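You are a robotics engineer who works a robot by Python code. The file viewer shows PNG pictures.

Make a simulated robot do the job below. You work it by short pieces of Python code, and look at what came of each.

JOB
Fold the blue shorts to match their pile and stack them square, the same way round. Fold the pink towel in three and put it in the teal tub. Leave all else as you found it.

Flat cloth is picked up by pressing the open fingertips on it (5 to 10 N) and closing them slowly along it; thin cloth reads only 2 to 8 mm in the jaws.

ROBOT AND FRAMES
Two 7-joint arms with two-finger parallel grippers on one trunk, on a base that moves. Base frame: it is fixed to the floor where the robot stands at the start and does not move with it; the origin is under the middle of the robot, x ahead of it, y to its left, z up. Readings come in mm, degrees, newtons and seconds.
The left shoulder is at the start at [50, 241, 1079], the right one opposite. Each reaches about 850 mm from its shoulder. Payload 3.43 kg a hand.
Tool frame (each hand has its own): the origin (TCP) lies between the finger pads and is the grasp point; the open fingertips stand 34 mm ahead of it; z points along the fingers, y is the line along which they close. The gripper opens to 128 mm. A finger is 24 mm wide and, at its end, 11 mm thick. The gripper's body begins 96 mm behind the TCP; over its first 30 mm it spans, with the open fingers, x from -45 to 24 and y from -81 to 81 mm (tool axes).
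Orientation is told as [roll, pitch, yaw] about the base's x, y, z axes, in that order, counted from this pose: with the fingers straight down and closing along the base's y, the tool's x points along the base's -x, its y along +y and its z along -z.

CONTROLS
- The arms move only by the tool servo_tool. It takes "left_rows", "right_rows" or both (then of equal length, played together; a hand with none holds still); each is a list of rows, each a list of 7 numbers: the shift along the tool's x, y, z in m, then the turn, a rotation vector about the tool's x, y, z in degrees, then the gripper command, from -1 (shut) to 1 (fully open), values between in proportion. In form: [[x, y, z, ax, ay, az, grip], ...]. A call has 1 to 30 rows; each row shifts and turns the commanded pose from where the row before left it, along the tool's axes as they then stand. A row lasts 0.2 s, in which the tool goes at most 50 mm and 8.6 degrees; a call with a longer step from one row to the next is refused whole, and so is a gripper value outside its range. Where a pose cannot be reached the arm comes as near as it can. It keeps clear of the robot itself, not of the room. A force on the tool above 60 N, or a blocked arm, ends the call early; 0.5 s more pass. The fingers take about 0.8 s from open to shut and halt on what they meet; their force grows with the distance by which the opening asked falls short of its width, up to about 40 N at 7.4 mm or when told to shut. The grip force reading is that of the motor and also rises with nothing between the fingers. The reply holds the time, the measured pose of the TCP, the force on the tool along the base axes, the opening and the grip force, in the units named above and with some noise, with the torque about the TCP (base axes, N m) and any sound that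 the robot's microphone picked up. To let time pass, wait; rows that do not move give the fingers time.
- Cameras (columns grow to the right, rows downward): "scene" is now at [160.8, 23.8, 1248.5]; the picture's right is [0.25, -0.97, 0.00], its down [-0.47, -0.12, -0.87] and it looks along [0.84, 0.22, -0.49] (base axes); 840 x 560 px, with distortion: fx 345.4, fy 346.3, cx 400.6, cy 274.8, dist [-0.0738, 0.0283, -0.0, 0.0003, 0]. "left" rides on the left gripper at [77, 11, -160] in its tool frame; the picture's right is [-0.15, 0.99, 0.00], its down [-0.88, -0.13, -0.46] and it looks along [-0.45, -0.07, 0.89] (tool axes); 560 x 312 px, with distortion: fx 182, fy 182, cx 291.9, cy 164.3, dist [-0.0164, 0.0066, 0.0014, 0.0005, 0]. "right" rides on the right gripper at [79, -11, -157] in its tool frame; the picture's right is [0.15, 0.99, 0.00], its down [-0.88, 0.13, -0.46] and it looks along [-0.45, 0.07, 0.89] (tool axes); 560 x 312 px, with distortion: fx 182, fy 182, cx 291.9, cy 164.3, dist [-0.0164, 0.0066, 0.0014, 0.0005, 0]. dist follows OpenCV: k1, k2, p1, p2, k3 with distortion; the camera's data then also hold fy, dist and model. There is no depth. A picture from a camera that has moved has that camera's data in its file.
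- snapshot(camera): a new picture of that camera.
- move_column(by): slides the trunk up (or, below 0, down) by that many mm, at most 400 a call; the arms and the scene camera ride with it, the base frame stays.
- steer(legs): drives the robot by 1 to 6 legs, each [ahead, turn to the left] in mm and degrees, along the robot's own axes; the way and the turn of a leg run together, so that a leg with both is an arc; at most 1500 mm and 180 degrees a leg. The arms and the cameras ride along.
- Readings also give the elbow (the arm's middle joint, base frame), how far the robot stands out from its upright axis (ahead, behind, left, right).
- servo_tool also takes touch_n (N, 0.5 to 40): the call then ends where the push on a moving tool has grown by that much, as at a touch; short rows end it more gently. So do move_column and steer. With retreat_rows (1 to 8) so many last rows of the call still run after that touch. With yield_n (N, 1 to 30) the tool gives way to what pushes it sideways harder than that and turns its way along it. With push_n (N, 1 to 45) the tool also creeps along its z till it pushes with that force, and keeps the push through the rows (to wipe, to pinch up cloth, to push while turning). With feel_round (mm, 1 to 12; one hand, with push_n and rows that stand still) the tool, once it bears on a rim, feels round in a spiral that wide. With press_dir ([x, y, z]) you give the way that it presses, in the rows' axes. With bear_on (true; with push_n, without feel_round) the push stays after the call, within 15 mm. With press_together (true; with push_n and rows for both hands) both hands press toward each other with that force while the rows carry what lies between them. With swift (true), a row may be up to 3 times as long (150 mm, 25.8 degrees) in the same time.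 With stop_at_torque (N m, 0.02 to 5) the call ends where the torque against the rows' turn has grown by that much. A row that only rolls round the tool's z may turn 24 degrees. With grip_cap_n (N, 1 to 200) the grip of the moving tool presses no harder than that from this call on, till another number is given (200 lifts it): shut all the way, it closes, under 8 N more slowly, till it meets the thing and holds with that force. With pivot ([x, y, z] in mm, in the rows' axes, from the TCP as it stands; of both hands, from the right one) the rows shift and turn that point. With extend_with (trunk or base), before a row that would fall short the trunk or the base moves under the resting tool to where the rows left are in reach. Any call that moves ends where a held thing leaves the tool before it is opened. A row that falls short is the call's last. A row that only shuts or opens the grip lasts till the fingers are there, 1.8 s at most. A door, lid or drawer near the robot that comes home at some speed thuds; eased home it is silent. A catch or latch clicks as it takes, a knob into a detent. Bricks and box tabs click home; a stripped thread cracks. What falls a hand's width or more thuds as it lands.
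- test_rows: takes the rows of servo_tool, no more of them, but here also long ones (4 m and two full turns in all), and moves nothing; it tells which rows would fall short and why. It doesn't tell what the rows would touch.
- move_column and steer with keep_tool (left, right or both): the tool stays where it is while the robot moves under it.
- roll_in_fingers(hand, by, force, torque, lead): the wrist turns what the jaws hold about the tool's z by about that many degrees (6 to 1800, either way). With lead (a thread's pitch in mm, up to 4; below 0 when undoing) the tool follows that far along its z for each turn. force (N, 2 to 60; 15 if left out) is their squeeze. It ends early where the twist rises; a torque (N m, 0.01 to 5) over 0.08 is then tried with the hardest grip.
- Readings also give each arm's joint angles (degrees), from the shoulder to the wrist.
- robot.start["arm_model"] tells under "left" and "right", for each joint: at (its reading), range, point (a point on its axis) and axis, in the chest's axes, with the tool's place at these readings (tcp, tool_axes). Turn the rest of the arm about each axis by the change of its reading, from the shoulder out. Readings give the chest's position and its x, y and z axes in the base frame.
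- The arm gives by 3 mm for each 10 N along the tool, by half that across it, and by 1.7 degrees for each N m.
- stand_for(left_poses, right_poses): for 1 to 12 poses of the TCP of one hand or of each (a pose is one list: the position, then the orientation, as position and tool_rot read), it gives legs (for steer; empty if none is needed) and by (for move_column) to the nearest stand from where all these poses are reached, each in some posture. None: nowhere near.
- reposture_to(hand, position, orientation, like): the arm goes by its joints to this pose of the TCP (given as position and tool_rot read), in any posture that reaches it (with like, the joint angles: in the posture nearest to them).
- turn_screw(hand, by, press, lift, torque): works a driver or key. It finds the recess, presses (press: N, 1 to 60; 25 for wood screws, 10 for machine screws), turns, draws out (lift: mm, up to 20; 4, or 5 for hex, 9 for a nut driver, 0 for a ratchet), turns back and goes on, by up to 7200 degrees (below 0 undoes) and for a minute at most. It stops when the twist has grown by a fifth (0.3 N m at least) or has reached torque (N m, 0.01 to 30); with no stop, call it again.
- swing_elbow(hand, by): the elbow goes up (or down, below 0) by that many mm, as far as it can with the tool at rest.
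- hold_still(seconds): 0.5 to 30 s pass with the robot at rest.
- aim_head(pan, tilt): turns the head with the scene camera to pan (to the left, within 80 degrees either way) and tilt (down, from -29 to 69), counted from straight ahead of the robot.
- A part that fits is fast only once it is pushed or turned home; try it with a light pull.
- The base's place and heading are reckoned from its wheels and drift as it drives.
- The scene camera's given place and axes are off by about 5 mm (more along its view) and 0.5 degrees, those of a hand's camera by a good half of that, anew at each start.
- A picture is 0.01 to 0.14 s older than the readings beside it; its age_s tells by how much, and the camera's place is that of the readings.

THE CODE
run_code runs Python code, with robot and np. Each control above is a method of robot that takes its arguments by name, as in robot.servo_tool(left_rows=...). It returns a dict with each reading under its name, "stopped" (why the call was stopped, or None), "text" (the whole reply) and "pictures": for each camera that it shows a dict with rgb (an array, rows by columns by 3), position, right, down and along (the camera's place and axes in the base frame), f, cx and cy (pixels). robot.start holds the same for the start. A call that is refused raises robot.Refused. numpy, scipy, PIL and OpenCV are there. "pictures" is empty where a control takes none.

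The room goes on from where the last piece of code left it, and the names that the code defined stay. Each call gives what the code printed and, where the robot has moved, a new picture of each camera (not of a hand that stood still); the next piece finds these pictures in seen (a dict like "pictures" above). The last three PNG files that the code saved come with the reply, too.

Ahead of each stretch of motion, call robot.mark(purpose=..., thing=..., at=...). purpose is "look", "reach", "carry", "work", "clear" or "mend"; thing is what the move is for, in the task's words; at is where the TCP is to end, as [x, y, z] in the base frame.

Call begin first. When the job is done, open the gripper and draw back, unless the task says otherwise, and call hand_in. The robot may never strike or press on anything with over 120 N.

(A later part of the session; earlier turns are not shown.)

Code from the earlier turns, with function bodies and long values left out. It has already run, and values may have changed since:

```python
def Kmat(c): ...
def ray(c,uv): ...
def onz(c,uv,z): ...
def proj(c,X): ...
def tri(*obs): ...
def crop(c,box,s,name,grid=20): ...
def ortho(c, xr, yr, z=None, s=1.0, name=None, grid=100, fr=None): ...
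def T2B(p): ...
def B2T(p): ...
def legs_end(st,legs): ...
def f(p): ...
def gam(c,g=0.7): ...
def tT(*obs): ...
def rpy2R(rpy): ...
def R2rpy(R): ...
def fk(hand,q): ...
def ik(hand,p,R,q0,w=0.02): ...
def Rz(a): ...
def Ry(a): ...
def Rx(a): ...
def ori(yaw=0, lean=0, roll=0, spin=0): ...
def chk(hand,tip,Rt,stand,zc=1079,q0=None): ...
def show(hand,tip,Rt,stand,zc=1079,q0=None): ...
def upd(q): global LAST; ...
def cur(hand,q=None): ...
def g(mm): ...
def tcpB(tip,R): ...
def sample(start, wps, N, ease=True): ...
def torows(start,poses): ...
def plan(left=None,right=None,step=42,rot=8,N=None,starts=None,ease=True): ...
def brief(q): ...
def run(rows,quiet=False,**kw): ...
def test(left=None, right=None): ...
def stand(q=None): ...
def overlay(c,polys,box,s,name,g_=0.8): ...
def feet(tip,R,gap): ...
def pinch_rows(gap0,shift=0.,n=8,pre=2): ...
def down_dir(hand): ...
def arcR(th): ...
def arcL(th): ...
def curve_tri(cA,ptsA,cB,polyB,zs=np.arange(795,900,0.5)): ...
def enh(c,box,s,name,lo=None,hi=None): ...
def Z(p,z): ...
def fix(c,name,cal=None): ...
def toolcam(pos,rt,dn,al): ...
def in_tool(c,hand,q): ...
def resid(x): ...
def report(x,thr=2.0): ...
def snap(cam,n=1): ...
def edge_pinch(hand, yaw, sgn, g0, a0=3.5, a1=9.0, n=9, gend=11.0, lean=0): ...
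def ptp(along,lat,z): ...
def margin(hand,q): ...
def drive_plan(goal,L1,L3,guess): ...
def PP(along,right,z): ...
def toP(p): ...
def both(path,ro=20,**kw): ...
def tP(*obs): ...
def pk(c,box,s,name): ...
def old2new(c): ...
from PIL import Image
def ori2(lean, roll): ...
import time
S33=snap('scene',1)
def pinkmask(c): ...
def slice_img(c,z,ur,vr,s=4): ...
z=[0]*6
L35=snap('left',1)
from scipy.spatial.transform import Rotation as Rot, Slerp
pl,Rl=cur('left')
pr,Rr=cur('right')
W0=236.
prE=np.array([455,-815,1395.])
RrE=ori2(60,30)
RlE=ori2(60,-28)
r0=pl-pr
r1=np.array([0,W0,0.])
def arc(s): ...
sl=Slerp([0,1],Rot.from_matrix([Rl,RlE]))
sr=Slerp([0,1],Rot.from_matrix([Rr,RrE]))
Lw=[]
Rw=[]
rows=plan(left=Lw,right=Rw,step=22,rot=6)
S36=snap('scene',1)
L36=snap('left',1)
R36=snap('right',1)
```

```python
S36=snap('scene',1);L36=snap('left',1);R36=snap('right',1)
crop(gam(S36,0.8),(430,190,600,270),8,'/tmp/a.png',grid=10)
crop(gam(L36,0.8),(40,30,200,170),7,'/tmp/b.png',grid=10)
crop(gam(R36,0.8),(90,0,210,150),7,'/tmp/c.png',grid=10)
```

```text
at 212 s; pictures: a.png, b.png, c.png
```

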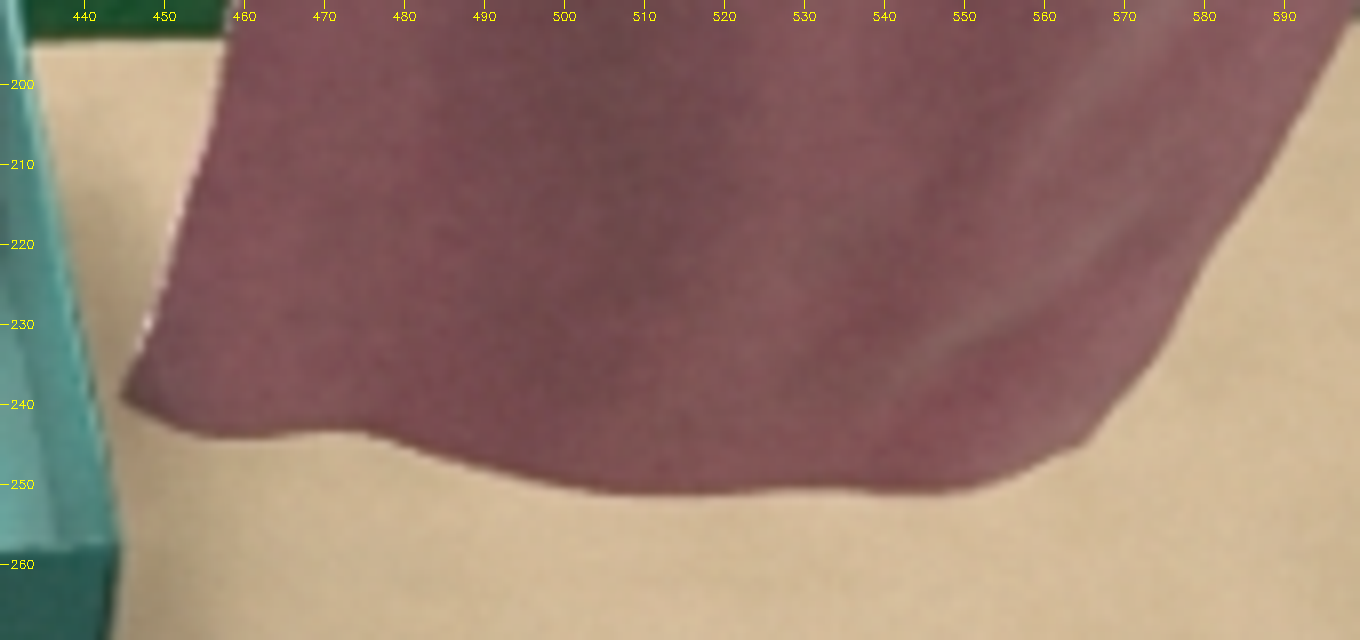

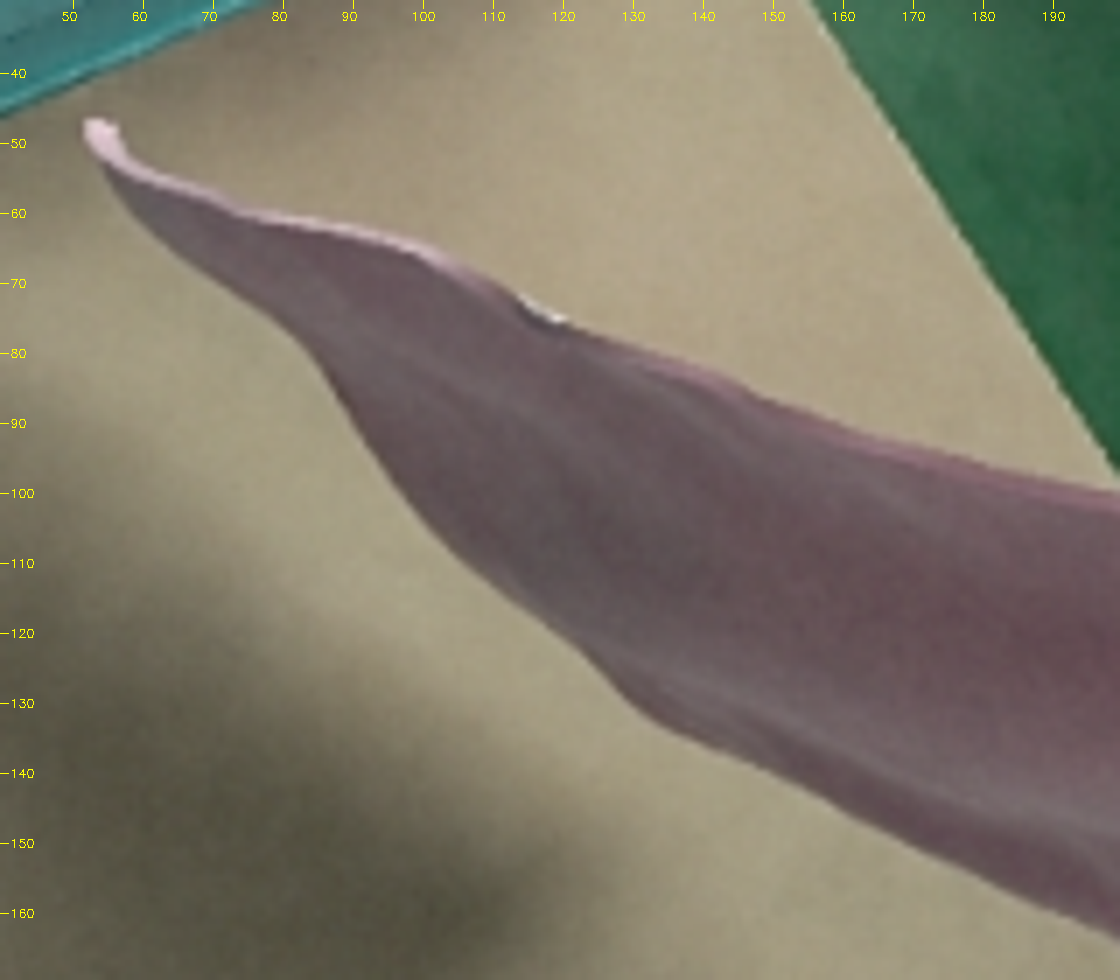

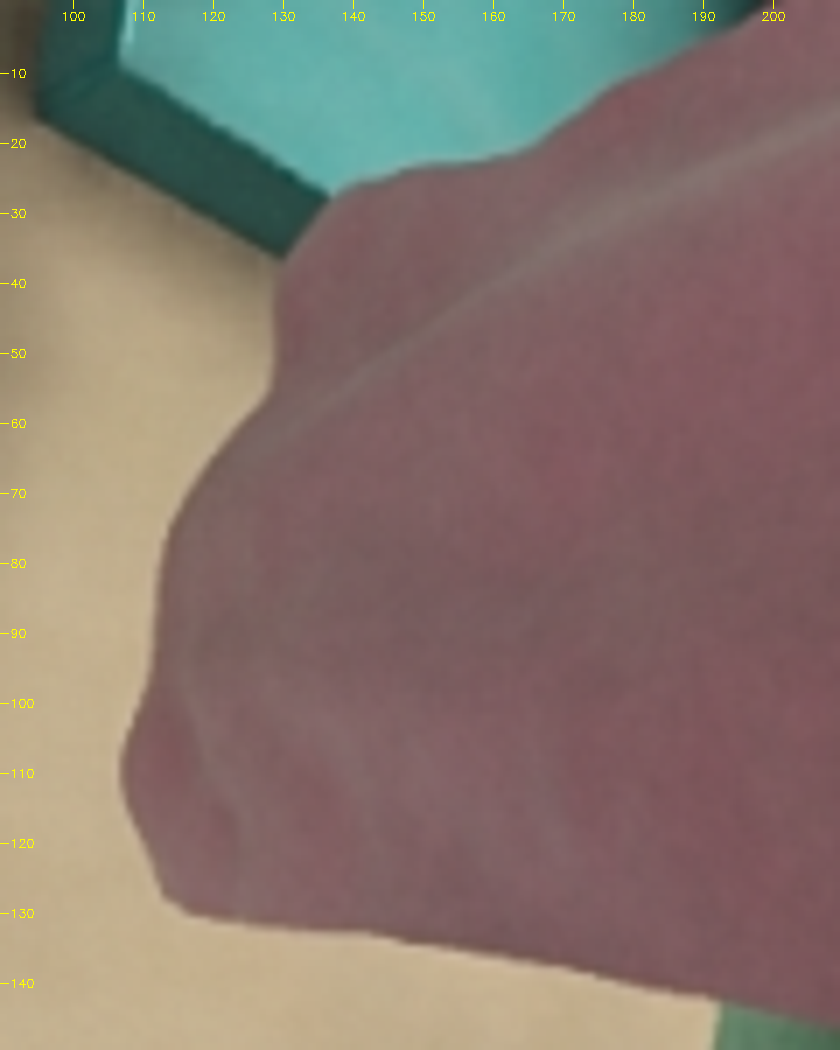

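```python
print(tT((S36,(444.5,239)),(L36,(53,47.5))))
print(tT((S36,(565,245)),(R36,(113.5,129))),tT((S36,(565,245)),(L36,(132,133))))
Lb=[(53,47.5),(57,57),(66,68),(80,76),(86,83),(93,97),(103,108),(120,120),(131,132)]
curve_tri(S36,[(458,244),(472,243),(490,248),(510,251),(532,250),(550,250.5),(565,245)],L36,Lb,np.arange(830,960,0.5))
Rb=[(138,27),(130,37),(128,55),(120,65),(113.5,76),(111,95),(106.5,110),(113.5,129)]
curve_tri(S36,[(458,244),(472,243),(490,248),(510,251),(532,250),(550,250.5),(565,245)],R36,Rb,np.arange(830,960,0.5))
```

```text
(array([ 479., -516.,  867.]), [2.3, 2.3])
(array([ 485., -783.,  837.]), [0.1, 0.1]) (array([ 447., -741.,  870.]), [15.1, 15.1])
(458, 244) [ 470. -542.  860.] 0.1
(472, 243) [ 473. -572.  860.] 0.1
(490, 248) [ 463. -609.  854.] 0.1
(510, 251) [ 455. -649.  852.] 0.1
(532, 250) [ 458. -698.  850.] 0.1
(550, 250.5) [ 451. -733.  854.] 1.4
(565, 245) [ 436. -749.  884.] 13.4
(458, 244) [ 480. -544.  851.] 0.1
(472, 243) [ 482. -574.  852.] 0.1
(490, 248) [ 473. -612.  844.] 0.1
(510, 251) [ 465. -654.  842.] 0.1
(532, 250) [ 467. -702.  842.] 0.1
(550, 250.5) [ 465. -741.  841.] 0.1
(565, 245) [ 485. -783.  837.] 0.1
at 212 s; pictures: none, as the robot has not moved
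```

```python
def onu(c,uv,u):
    p0=B2T(np.array(c['position'],float));p1=B2T(onz(c,uv,700.)) 
    return p0+(p1-p0)*(u-p0[0])/(p1[0]-p0[0])
Le=[(53,47.5),(60,55),(74,60),(90,62),(100,65),(115,74),(140,82),(165,93),(200,101),(225,106),(250,118),(270,125),(290,125)]
curve_tri(S36,[(503,2),(494,50),(484,95),(472,140),(462,175),(455,210)],L36,Le,np.arange(850,1330,1.))
Re=[(113.5,129),(140,133),(165,137),(192,143),(230,151),(268,160)]
curve_tri(S36,[(712,4),(682,52),(650,100),(622,148),(597,190),(580,222)],R36,Re,np.arange(830,1330,1.))
```

```text
(503, 2) [ 462. -549. 1270.] 0.5
(494, 50) [ 457. -547. 1219.] 0.3
(484, 95) [ 462. -544. 1160.] 0.2
(472, 140) [ 463. -536. 1091.] 0.3
(462, 175) [ 471. -530. 1023.] 0.1
(455, 210) [ 465. -525.  952.] 0.2
(712, 4) [ 467. -816. 1266.] 1.4
(682, 52) [ 472. -814. 1214.] 0.8
(650, 100) [ 475. -806. 1149.] 0.3
(622, 148) [ 476. -799. 1070.] 0.3
(597, 190) [ 480. -793.  983.] 0.3
(580, 222) [ 478. -788.  907.] 0.2
at 212 s; pictures: none, as the robot has not moved
```

```python
VR=-817.;VL=VR+235.3
path=[(0.10,448,1356,58),(0.28,365,1298,48),(0.5,265,1203,33),(0.75,160,1098,16),(1,55,995,3)]
Rw=[(s,[u,VR,z],ori2(le,30),0) for s,u,z,le in path]
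Lw=[(s,[u+2,VL,z-18],ori2(le,-28+4*s),0) for s,u,z,le in path]
rows=plan(left=Lw,right=Rw,step=27,rot=6)
print(len(rows['left_rows']),robot.test_rows(**{k:v[:30] for k,v in rows.items()})['text'])
show('left',np.array(Lw[-1][1]),Lw[-1][2],stand(),1201);show('right',np.array(Rw[-1][1]),Rw[-1][2],stand(),1201)
```

```text
28 every row is in reach
left [  57.  -581.7  977. ] st (-192.1, -407.7, -1.0) err 0.0 q [ 93.  -1. -87. 116.  79. -72.  30.] elb [359. 215.  15.] wr [237. -60.  22.] d 355
right [  55. -817.  995.] st (-192.1, -407.7, -1.0) err 0.0 q [ 98. 113. -90. 116. -60.  94. -86.] elb [ -53. -534.  -15.] wr [ 244. -540.   27.] d 358
at 212 s; pictures: scene
```

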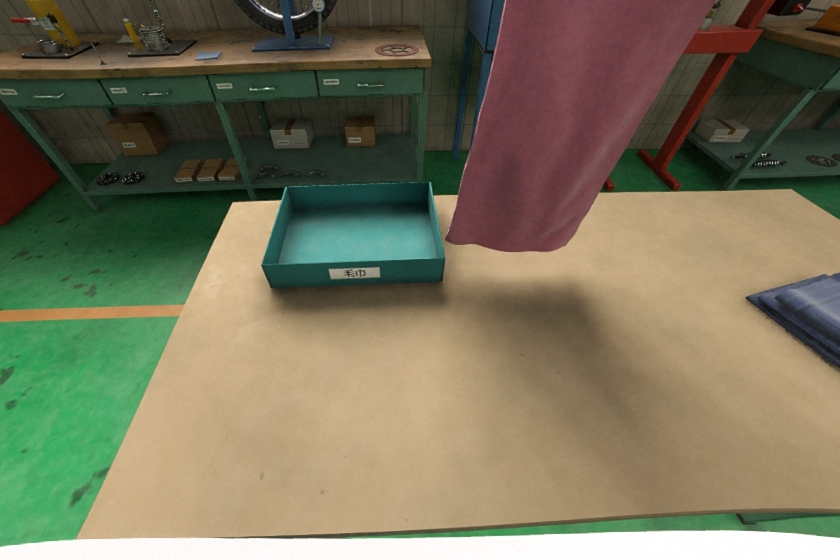

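```python
path=[(0.15,448,1360,58),(0.33,365,1298,48),(0.54,265,1203,33),(0.77,160,1098,16),(1,55,995,3)]
Rw=[(s,[u,VR,z],ori2(le,30),0) for s,u,z,le in path]
Lw=[(s,[u+2,VL,z-18],ori2(le,-28+4*s),0) for s,u,z,le in path]
rows=plan(left=Lw,right=Rw,N=30)
print(np.abs(np.array(rows['right_rows'])[:,:6]).max(0))
robot.mark(purpose="work",thing="pink towel",at=[float(x) for x in tcpB(np.array(Rw[-1][1],float),Rw[-1][2])])
q=run(rows)
time.sleep(0.5)
S37=snap('scene',3);L37=snap('left',3);R37=snap('right',3)
Image.fromarray(np.clip(S37['rgb'],0,255).astype(np.uint8)).resize((1680,1120),Image.LANCZOS).save('/tmp/a.png')
for c,n in ((L37,'b'),(R37,'c')):
    Image.fromarray(np.clip(gam(c,0.9)['rgb'],0,255).astype(np.uint8)).resize((1680,936),Image.LANCZOS).save('/tmp/%s.png'%n)
```

```text
[0.00557258 0.0262964  0.009652   2.65051189 0.06031078 1.53027375]
t 218.0 stopped None stand (-192.1, -407.8, -1.0) zc 1201
 left tip [  54.8 -578.5  978.4] z-axis [ 0.04 -0.4  -0.92] y-axis [ 1.   -0.01  0.05] F [0.5, -1.0, 0.6] gap 2.9 gF 39.8 q [129, -6, -109, 117, 103, -35, 29]
 right tip [  53.6 -817.3  996.2] z-axis [ 0.04  0.51 -0.86] y-axis [1.   0.   0.05] F [0.7, 3.5, 1.0] gap 2.2 gF 40.0 q [78, 114, -77, 116, -54, 87, -91]
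 * left joints allow a turn about the tool's z of: [200.0, -70.0]
 * right joints allow a turn about the tool's z of: [310.0, -80.0]
at 219 s; pictures: scene, right, left, a.png, b.png, c.png
```

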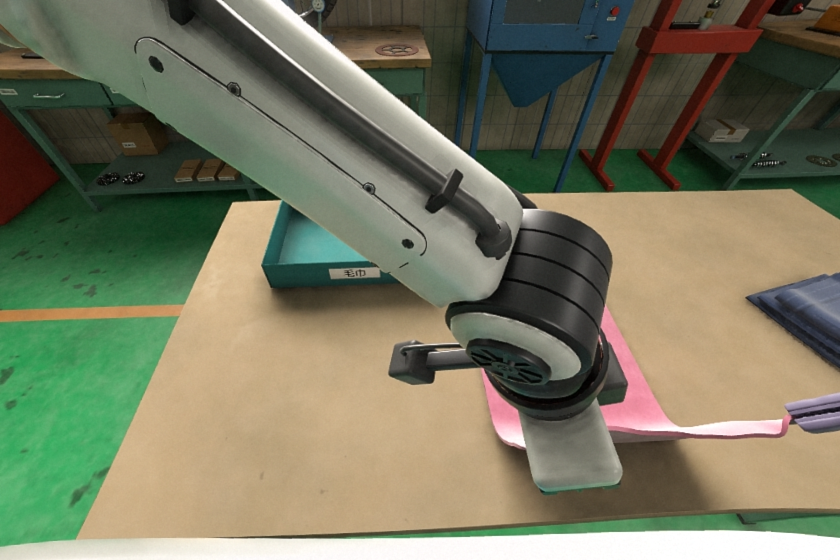

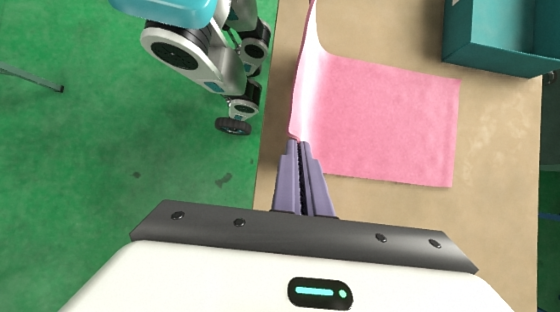

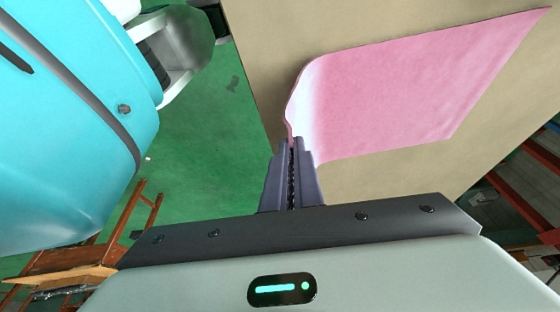

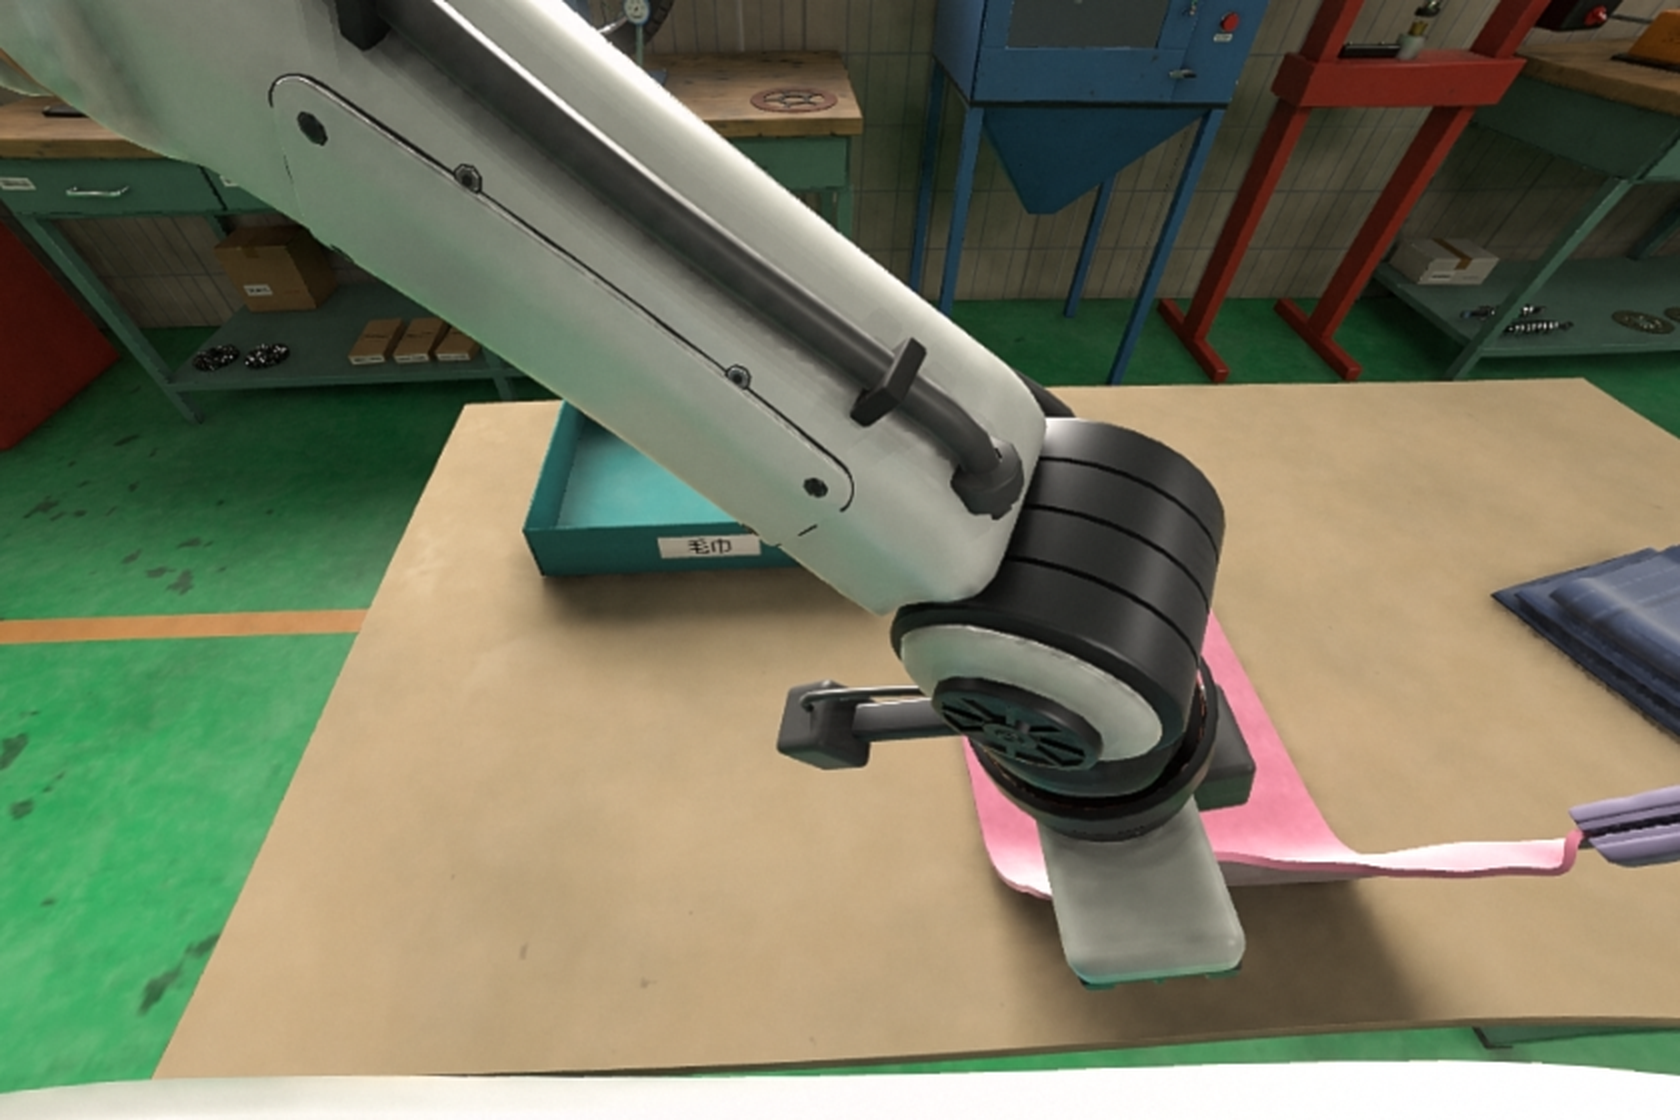

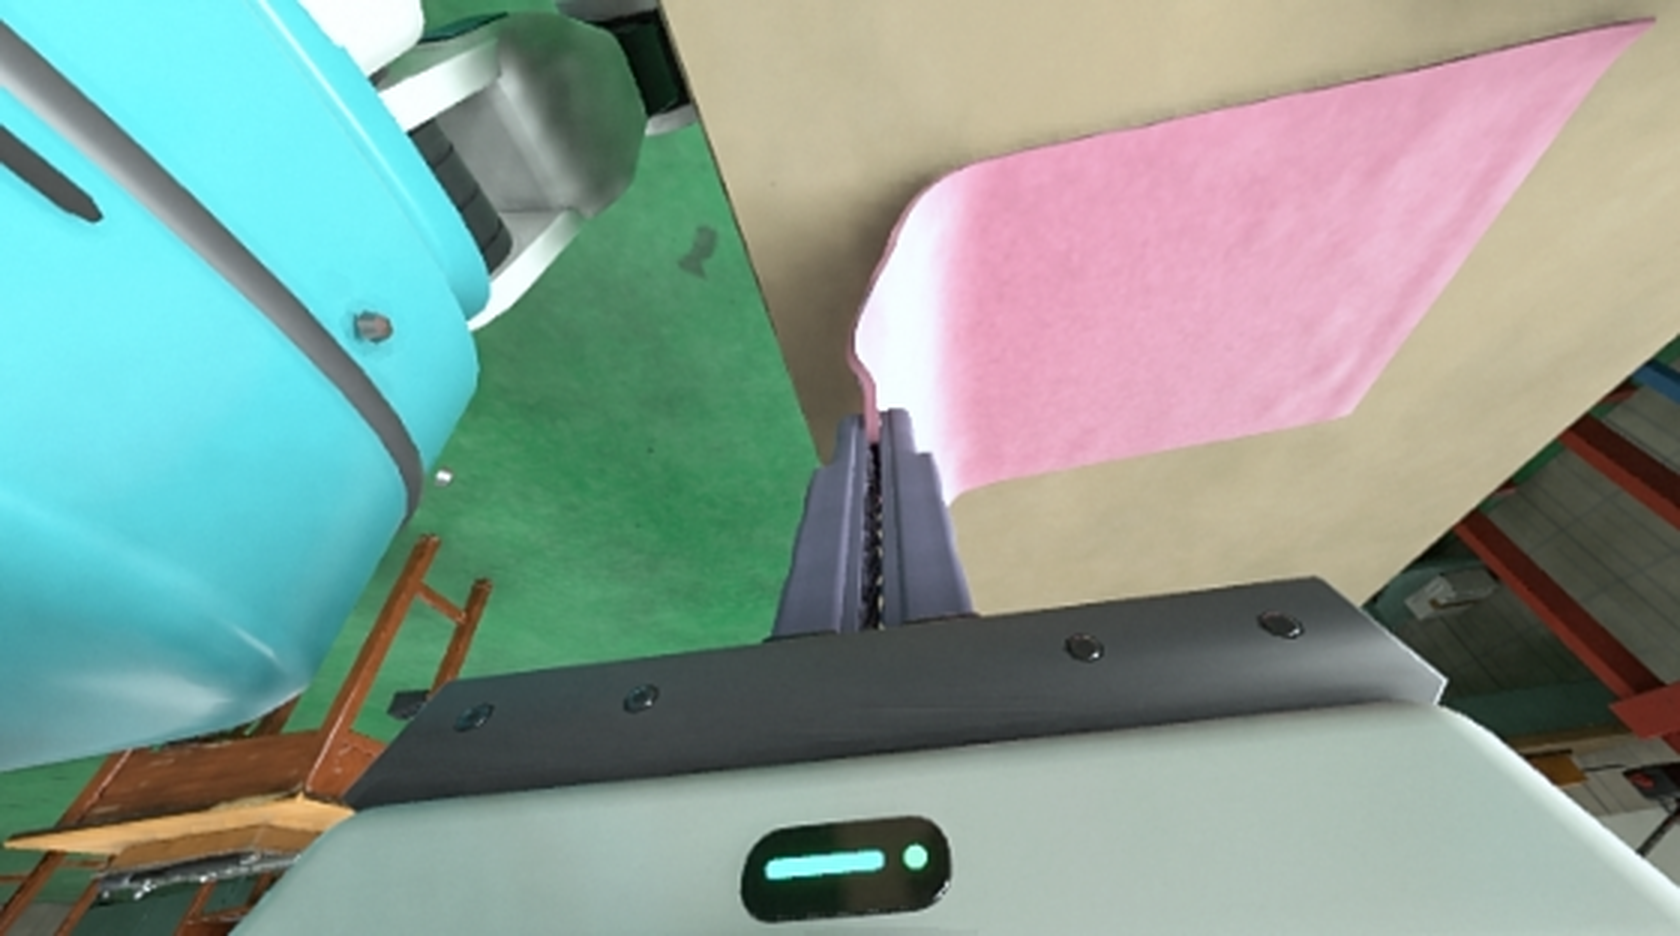

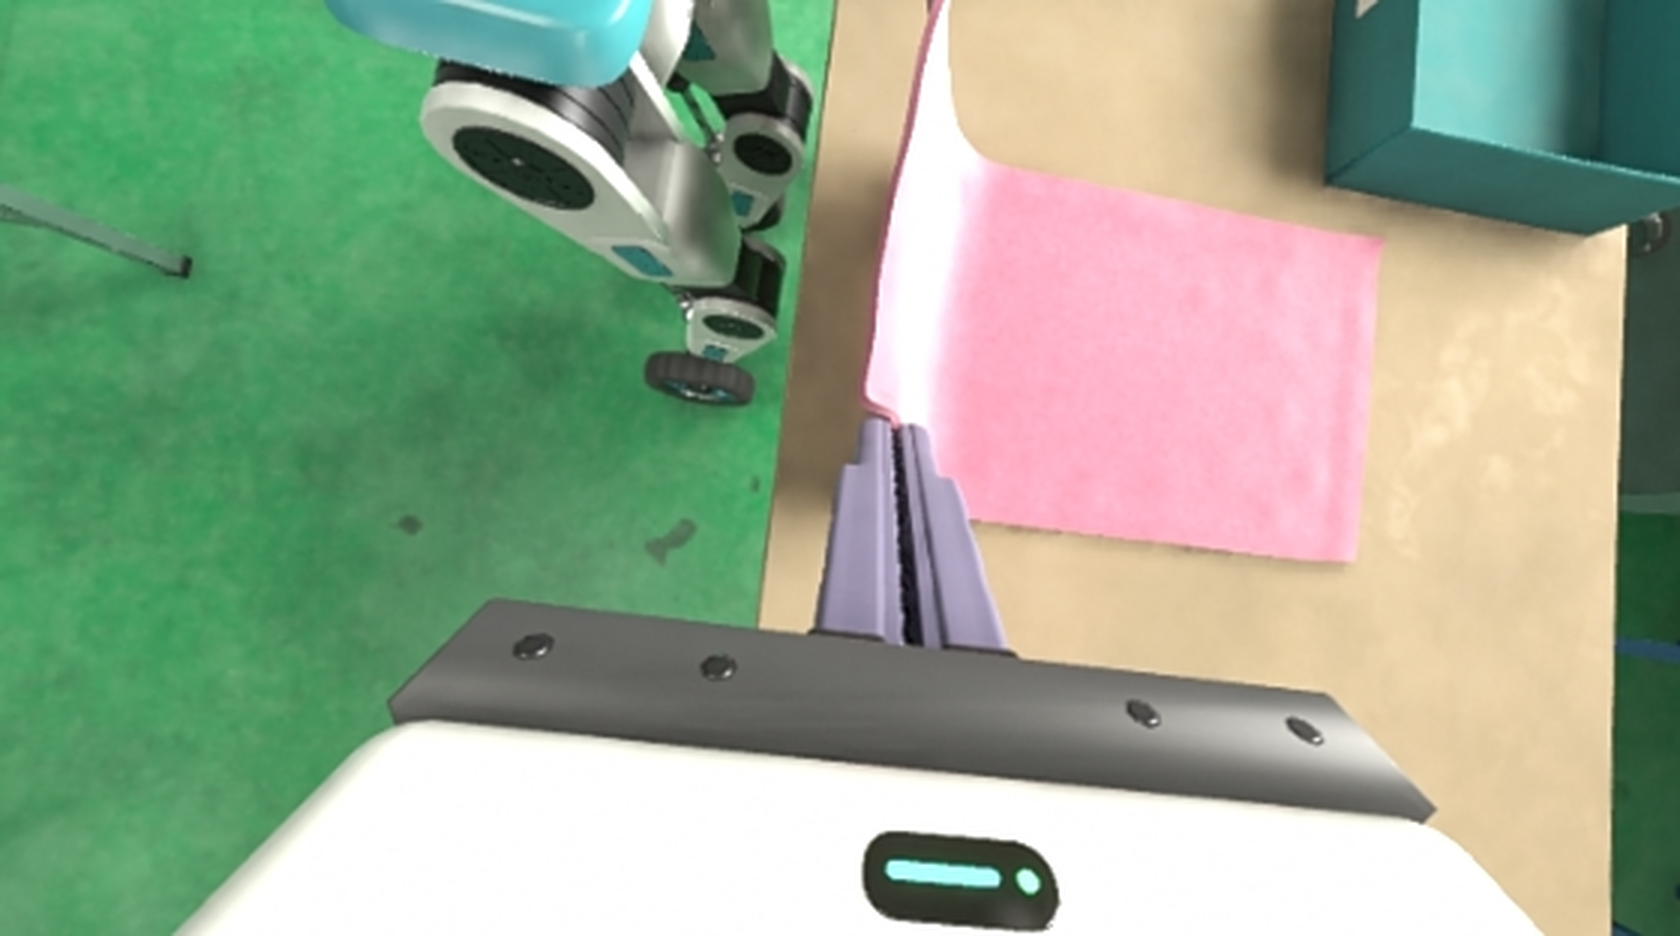

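```python
print('FL',tT((L37,(551,6)),(R37,(461.3,79.7))),'FR',tT((L37,(450,138)),(R37,(451.5,187))))
for nm,c,pts in (('R',R37,[(461.3,79.7),(451.5,187),(340,56.5),(380,64),(420,72),(330,173.5),(380,179),(420,183.5),(442,61)]),('L',L37,[(551,6),(450,138),(335,51.5),(400,38),(470,24),(335,160),(400,147.5)]),('S',S37,[(482,370),(490,410),(607,307),(650,392)])):
    print(nm,[tuple(B2T(onz(c,p,803)).round(0)[:2]) for p in pts])
# profile of left edge
curve_tri(L37,[(322,55),(311,60),(302,70),(296,83),(288,100),(284,115)],R37,[(335,55),(326,51),(320,42),(317,30),(315,10),(314.5,0)],np.arange(800,1000,1.))
crop(gam(R37,1.2),(270,100,330,160),14,'/tmp/a.png',grid=10)
crop(gam(L37,1.2),(260,100,320,170),14,'/tmp/b.png',grid=10)
crop(gam(S37,1.0),(740,380,840,460),12,'/tmp/c.png',grid=10)
```

```text
FL (array([ 474., -550.,  807.]), [1.5, 1.5]) FR (array([ 471., -824.,  804.]), [0.6, 0.6])
R [(np.float64(480.0), np.float64(-547.0)), (np.float64(473.0), np.float64(-824.0)), (np.float64(154.0), np.float64(-554.0)), (np.float64(255.0), np.float64(-551.0)), (np.float64(363.0), np.float64(-550.0)), (np.float64(162.0), np.float64(-831.0)), (np.float64(283.0), np.float64(-828.0)), (np.float64(386.0), np.float64(-826.0)), (np.float64(421.0), np.float64(-509.0))]
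L [(np.float64(476.0), np.float64(-551.0)), (np.float64(471.0), np.float64(-824.0)), (np.float64(146.0), np.float64(-555.0)), (np.float64(251.0), np.float64(-553.0)), (np.float64(360.0), np.float64(-552.0)), (np.float64(157.0), np.float64(-835.0)), (np.float64(337.0), np.float64(-829.0))]
S [(np.float64(216.0), np.float64(-555.0)), (np.float64(147.0), np.float64(-556.0)), (np.float64(340.0), np.float64(-831.0)), (np.float64(164.0), np.float64(-831.0))]
(322, 55) [ 123. -554.  809.] 0.1
(311, 60) [ 103. -552.  825.] 0.1
(302, 70) [  84. -550.  857.] 0.1
(296, 83) [  71. -550.  892.] 0.1
(288, 100) [  57. -554.  922.] 3.1
(284, 115) [  49. -567.  933.] 7.5
at 219 s; pictures: a.png, b.png, c.png
```

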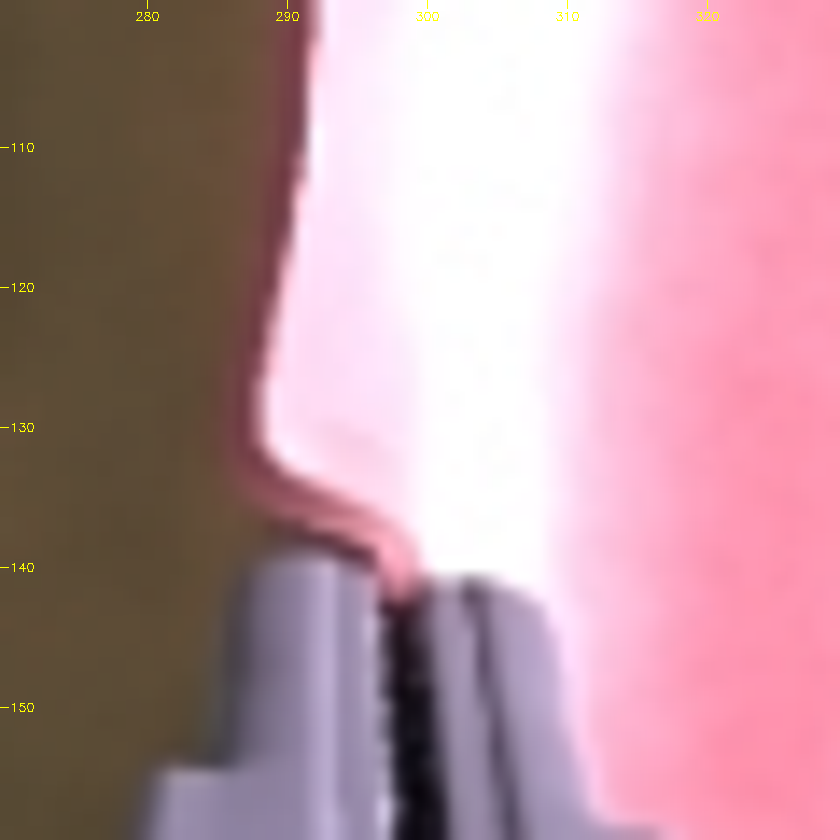

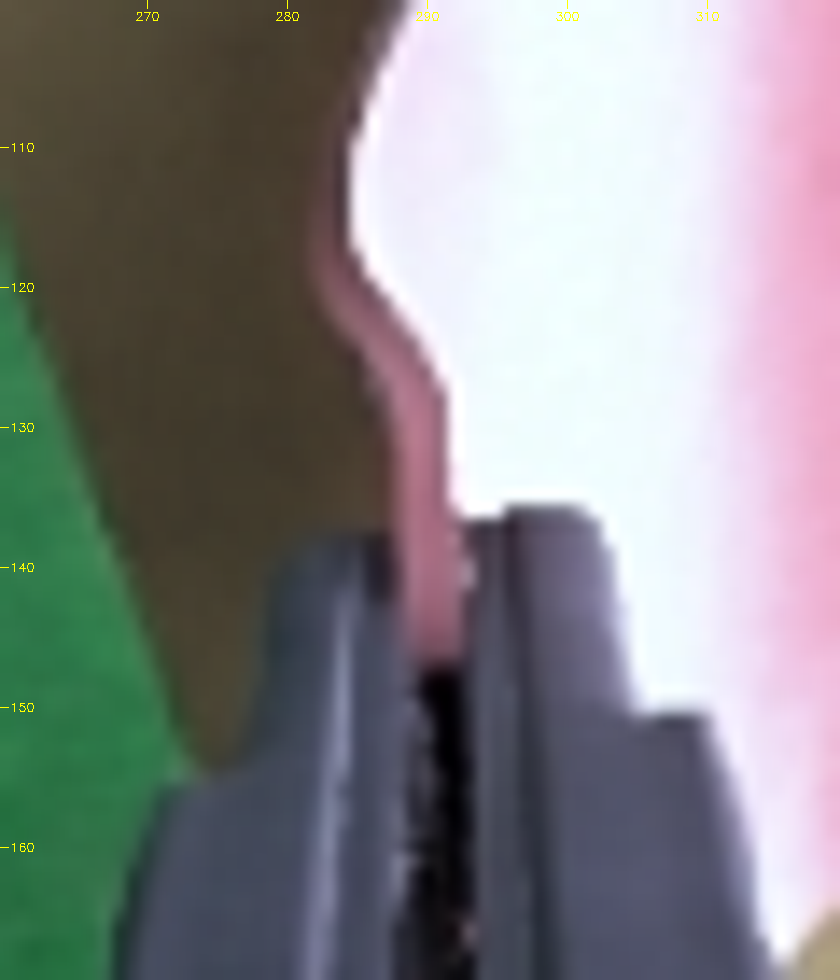

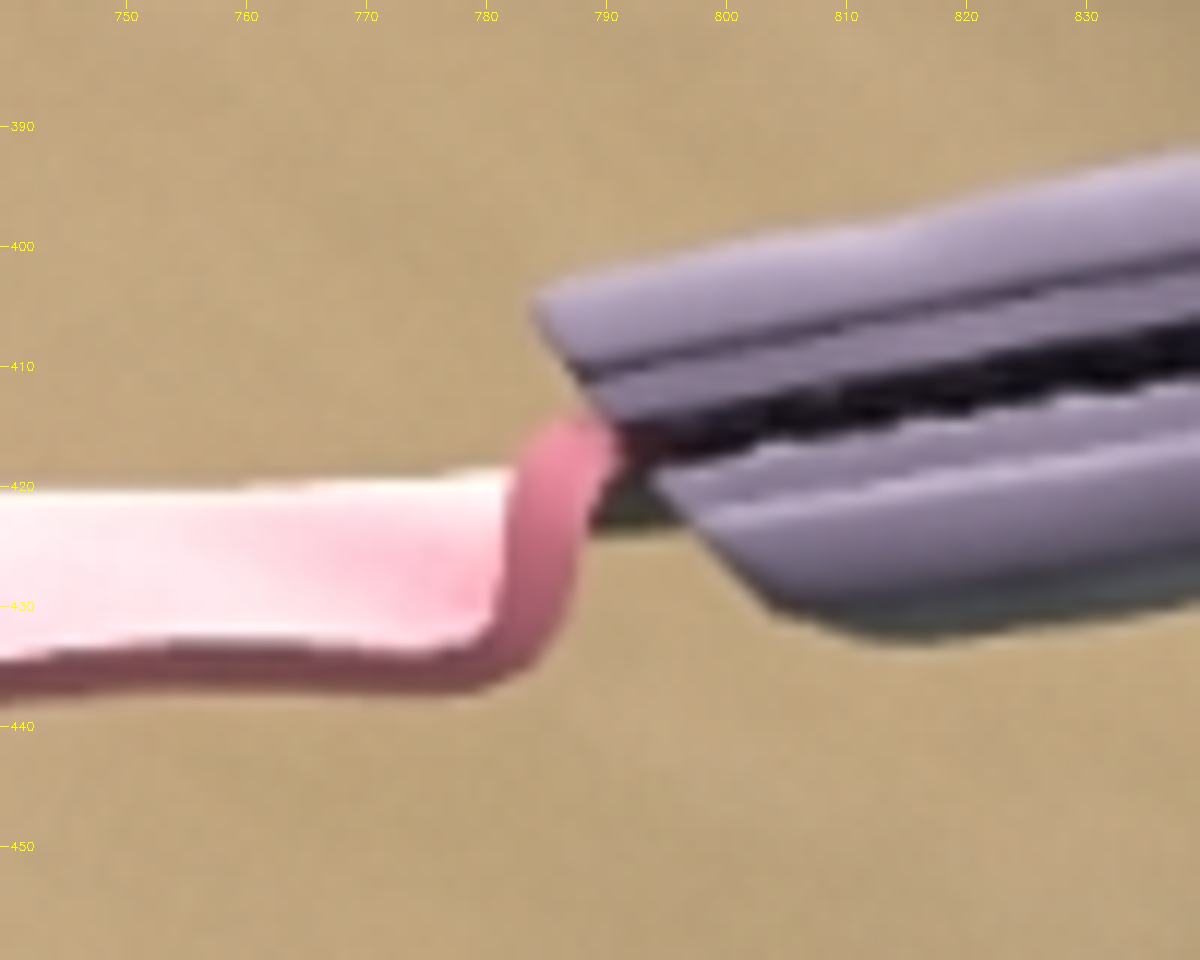

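```python
c0=np.array([87,803.])
path=[(0.2,95,966,0),(0.48,160,931,-6),(0.78,224,871,-12),(1,259,819,-15)]
Rw=[];Lw=[]
for s,u,z,le in path:
    d=np.array([u,z])-c0;d/=np.linalg.norm(d)
    ul,zl=np.array([u,z])-17*d
    if s==1: zl=819
    Rw.append((s,np.array([u,-817+2.5*s,z]),ori2(le,30-6*s),0));Lw.append((s,np.array([ul,-579+1.5*s,zl]),ori2(le,-24+4*s),0))
print([w[1].round(0) for w in Lw])
rows=plan(left=Lw,right=Rw,step=24,rot=6)
t=robot.test_rows(**rows)['text'];print(len(rows['left_rows']),t)
if t.startswith('every row'):
    robot.mark(purpose="work",thing="pink towel",at=[float(x) for x in tcpB(Rw[-1][1],Rw[-1][2])])
    q=run(rows)
    S38=snap('scene',3);L38=snap('left',3);R38=snap('right',3)
    crop(S38,(420,240,780,480),4,'/tmp/a.png')
    for c,n in ((L38,'b'),(R38,'c')):
        Image.fromarray(np.clip(gam(c,1.2)['rgb'],0,255).astype(np.uint8)).resize((1680,936),Image.LANCZOS).save('/tmp/%s.png'%n)
```

```text
[array([  94., -579.,  949.]), array([ 152., -578.,  916.]), array([ 209., -578.,  863.]), array([ 242., -578.,  819.])]
16 every row is in reach
t 222.2 stopped None stand (-192.1, -407.8, -1.0) zc 1200
 left tip [ 241.4 -577.8  819.2] z-axis [-0.24 -0.34 -0.91] y-axis [ 0.97 -0.   -0.26] F [0.8, -0.7, 1.9] gap 2.9 gF 40.4 q [84, -9, -110, 54, 122, -61, -35]
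 right tip [ 258.7 -813.8  818.7] z-axis [-0.23  0.4  -0.88] y-axis [ 0.97 -0.   -0.25] F [-2.4, 3.0, 2.1] gap 2.2 gF 39.6 q [71, 55, -85, 55, -69, 90, -91]
 * left joints allow a turn about the tool's z of: [140.0, -220.0]
 * right joints allow a turn about the tool's z of: [270.0, -80.0]
at 222 s; pictures: scene, right, left, a.png, b.png, c.png
```

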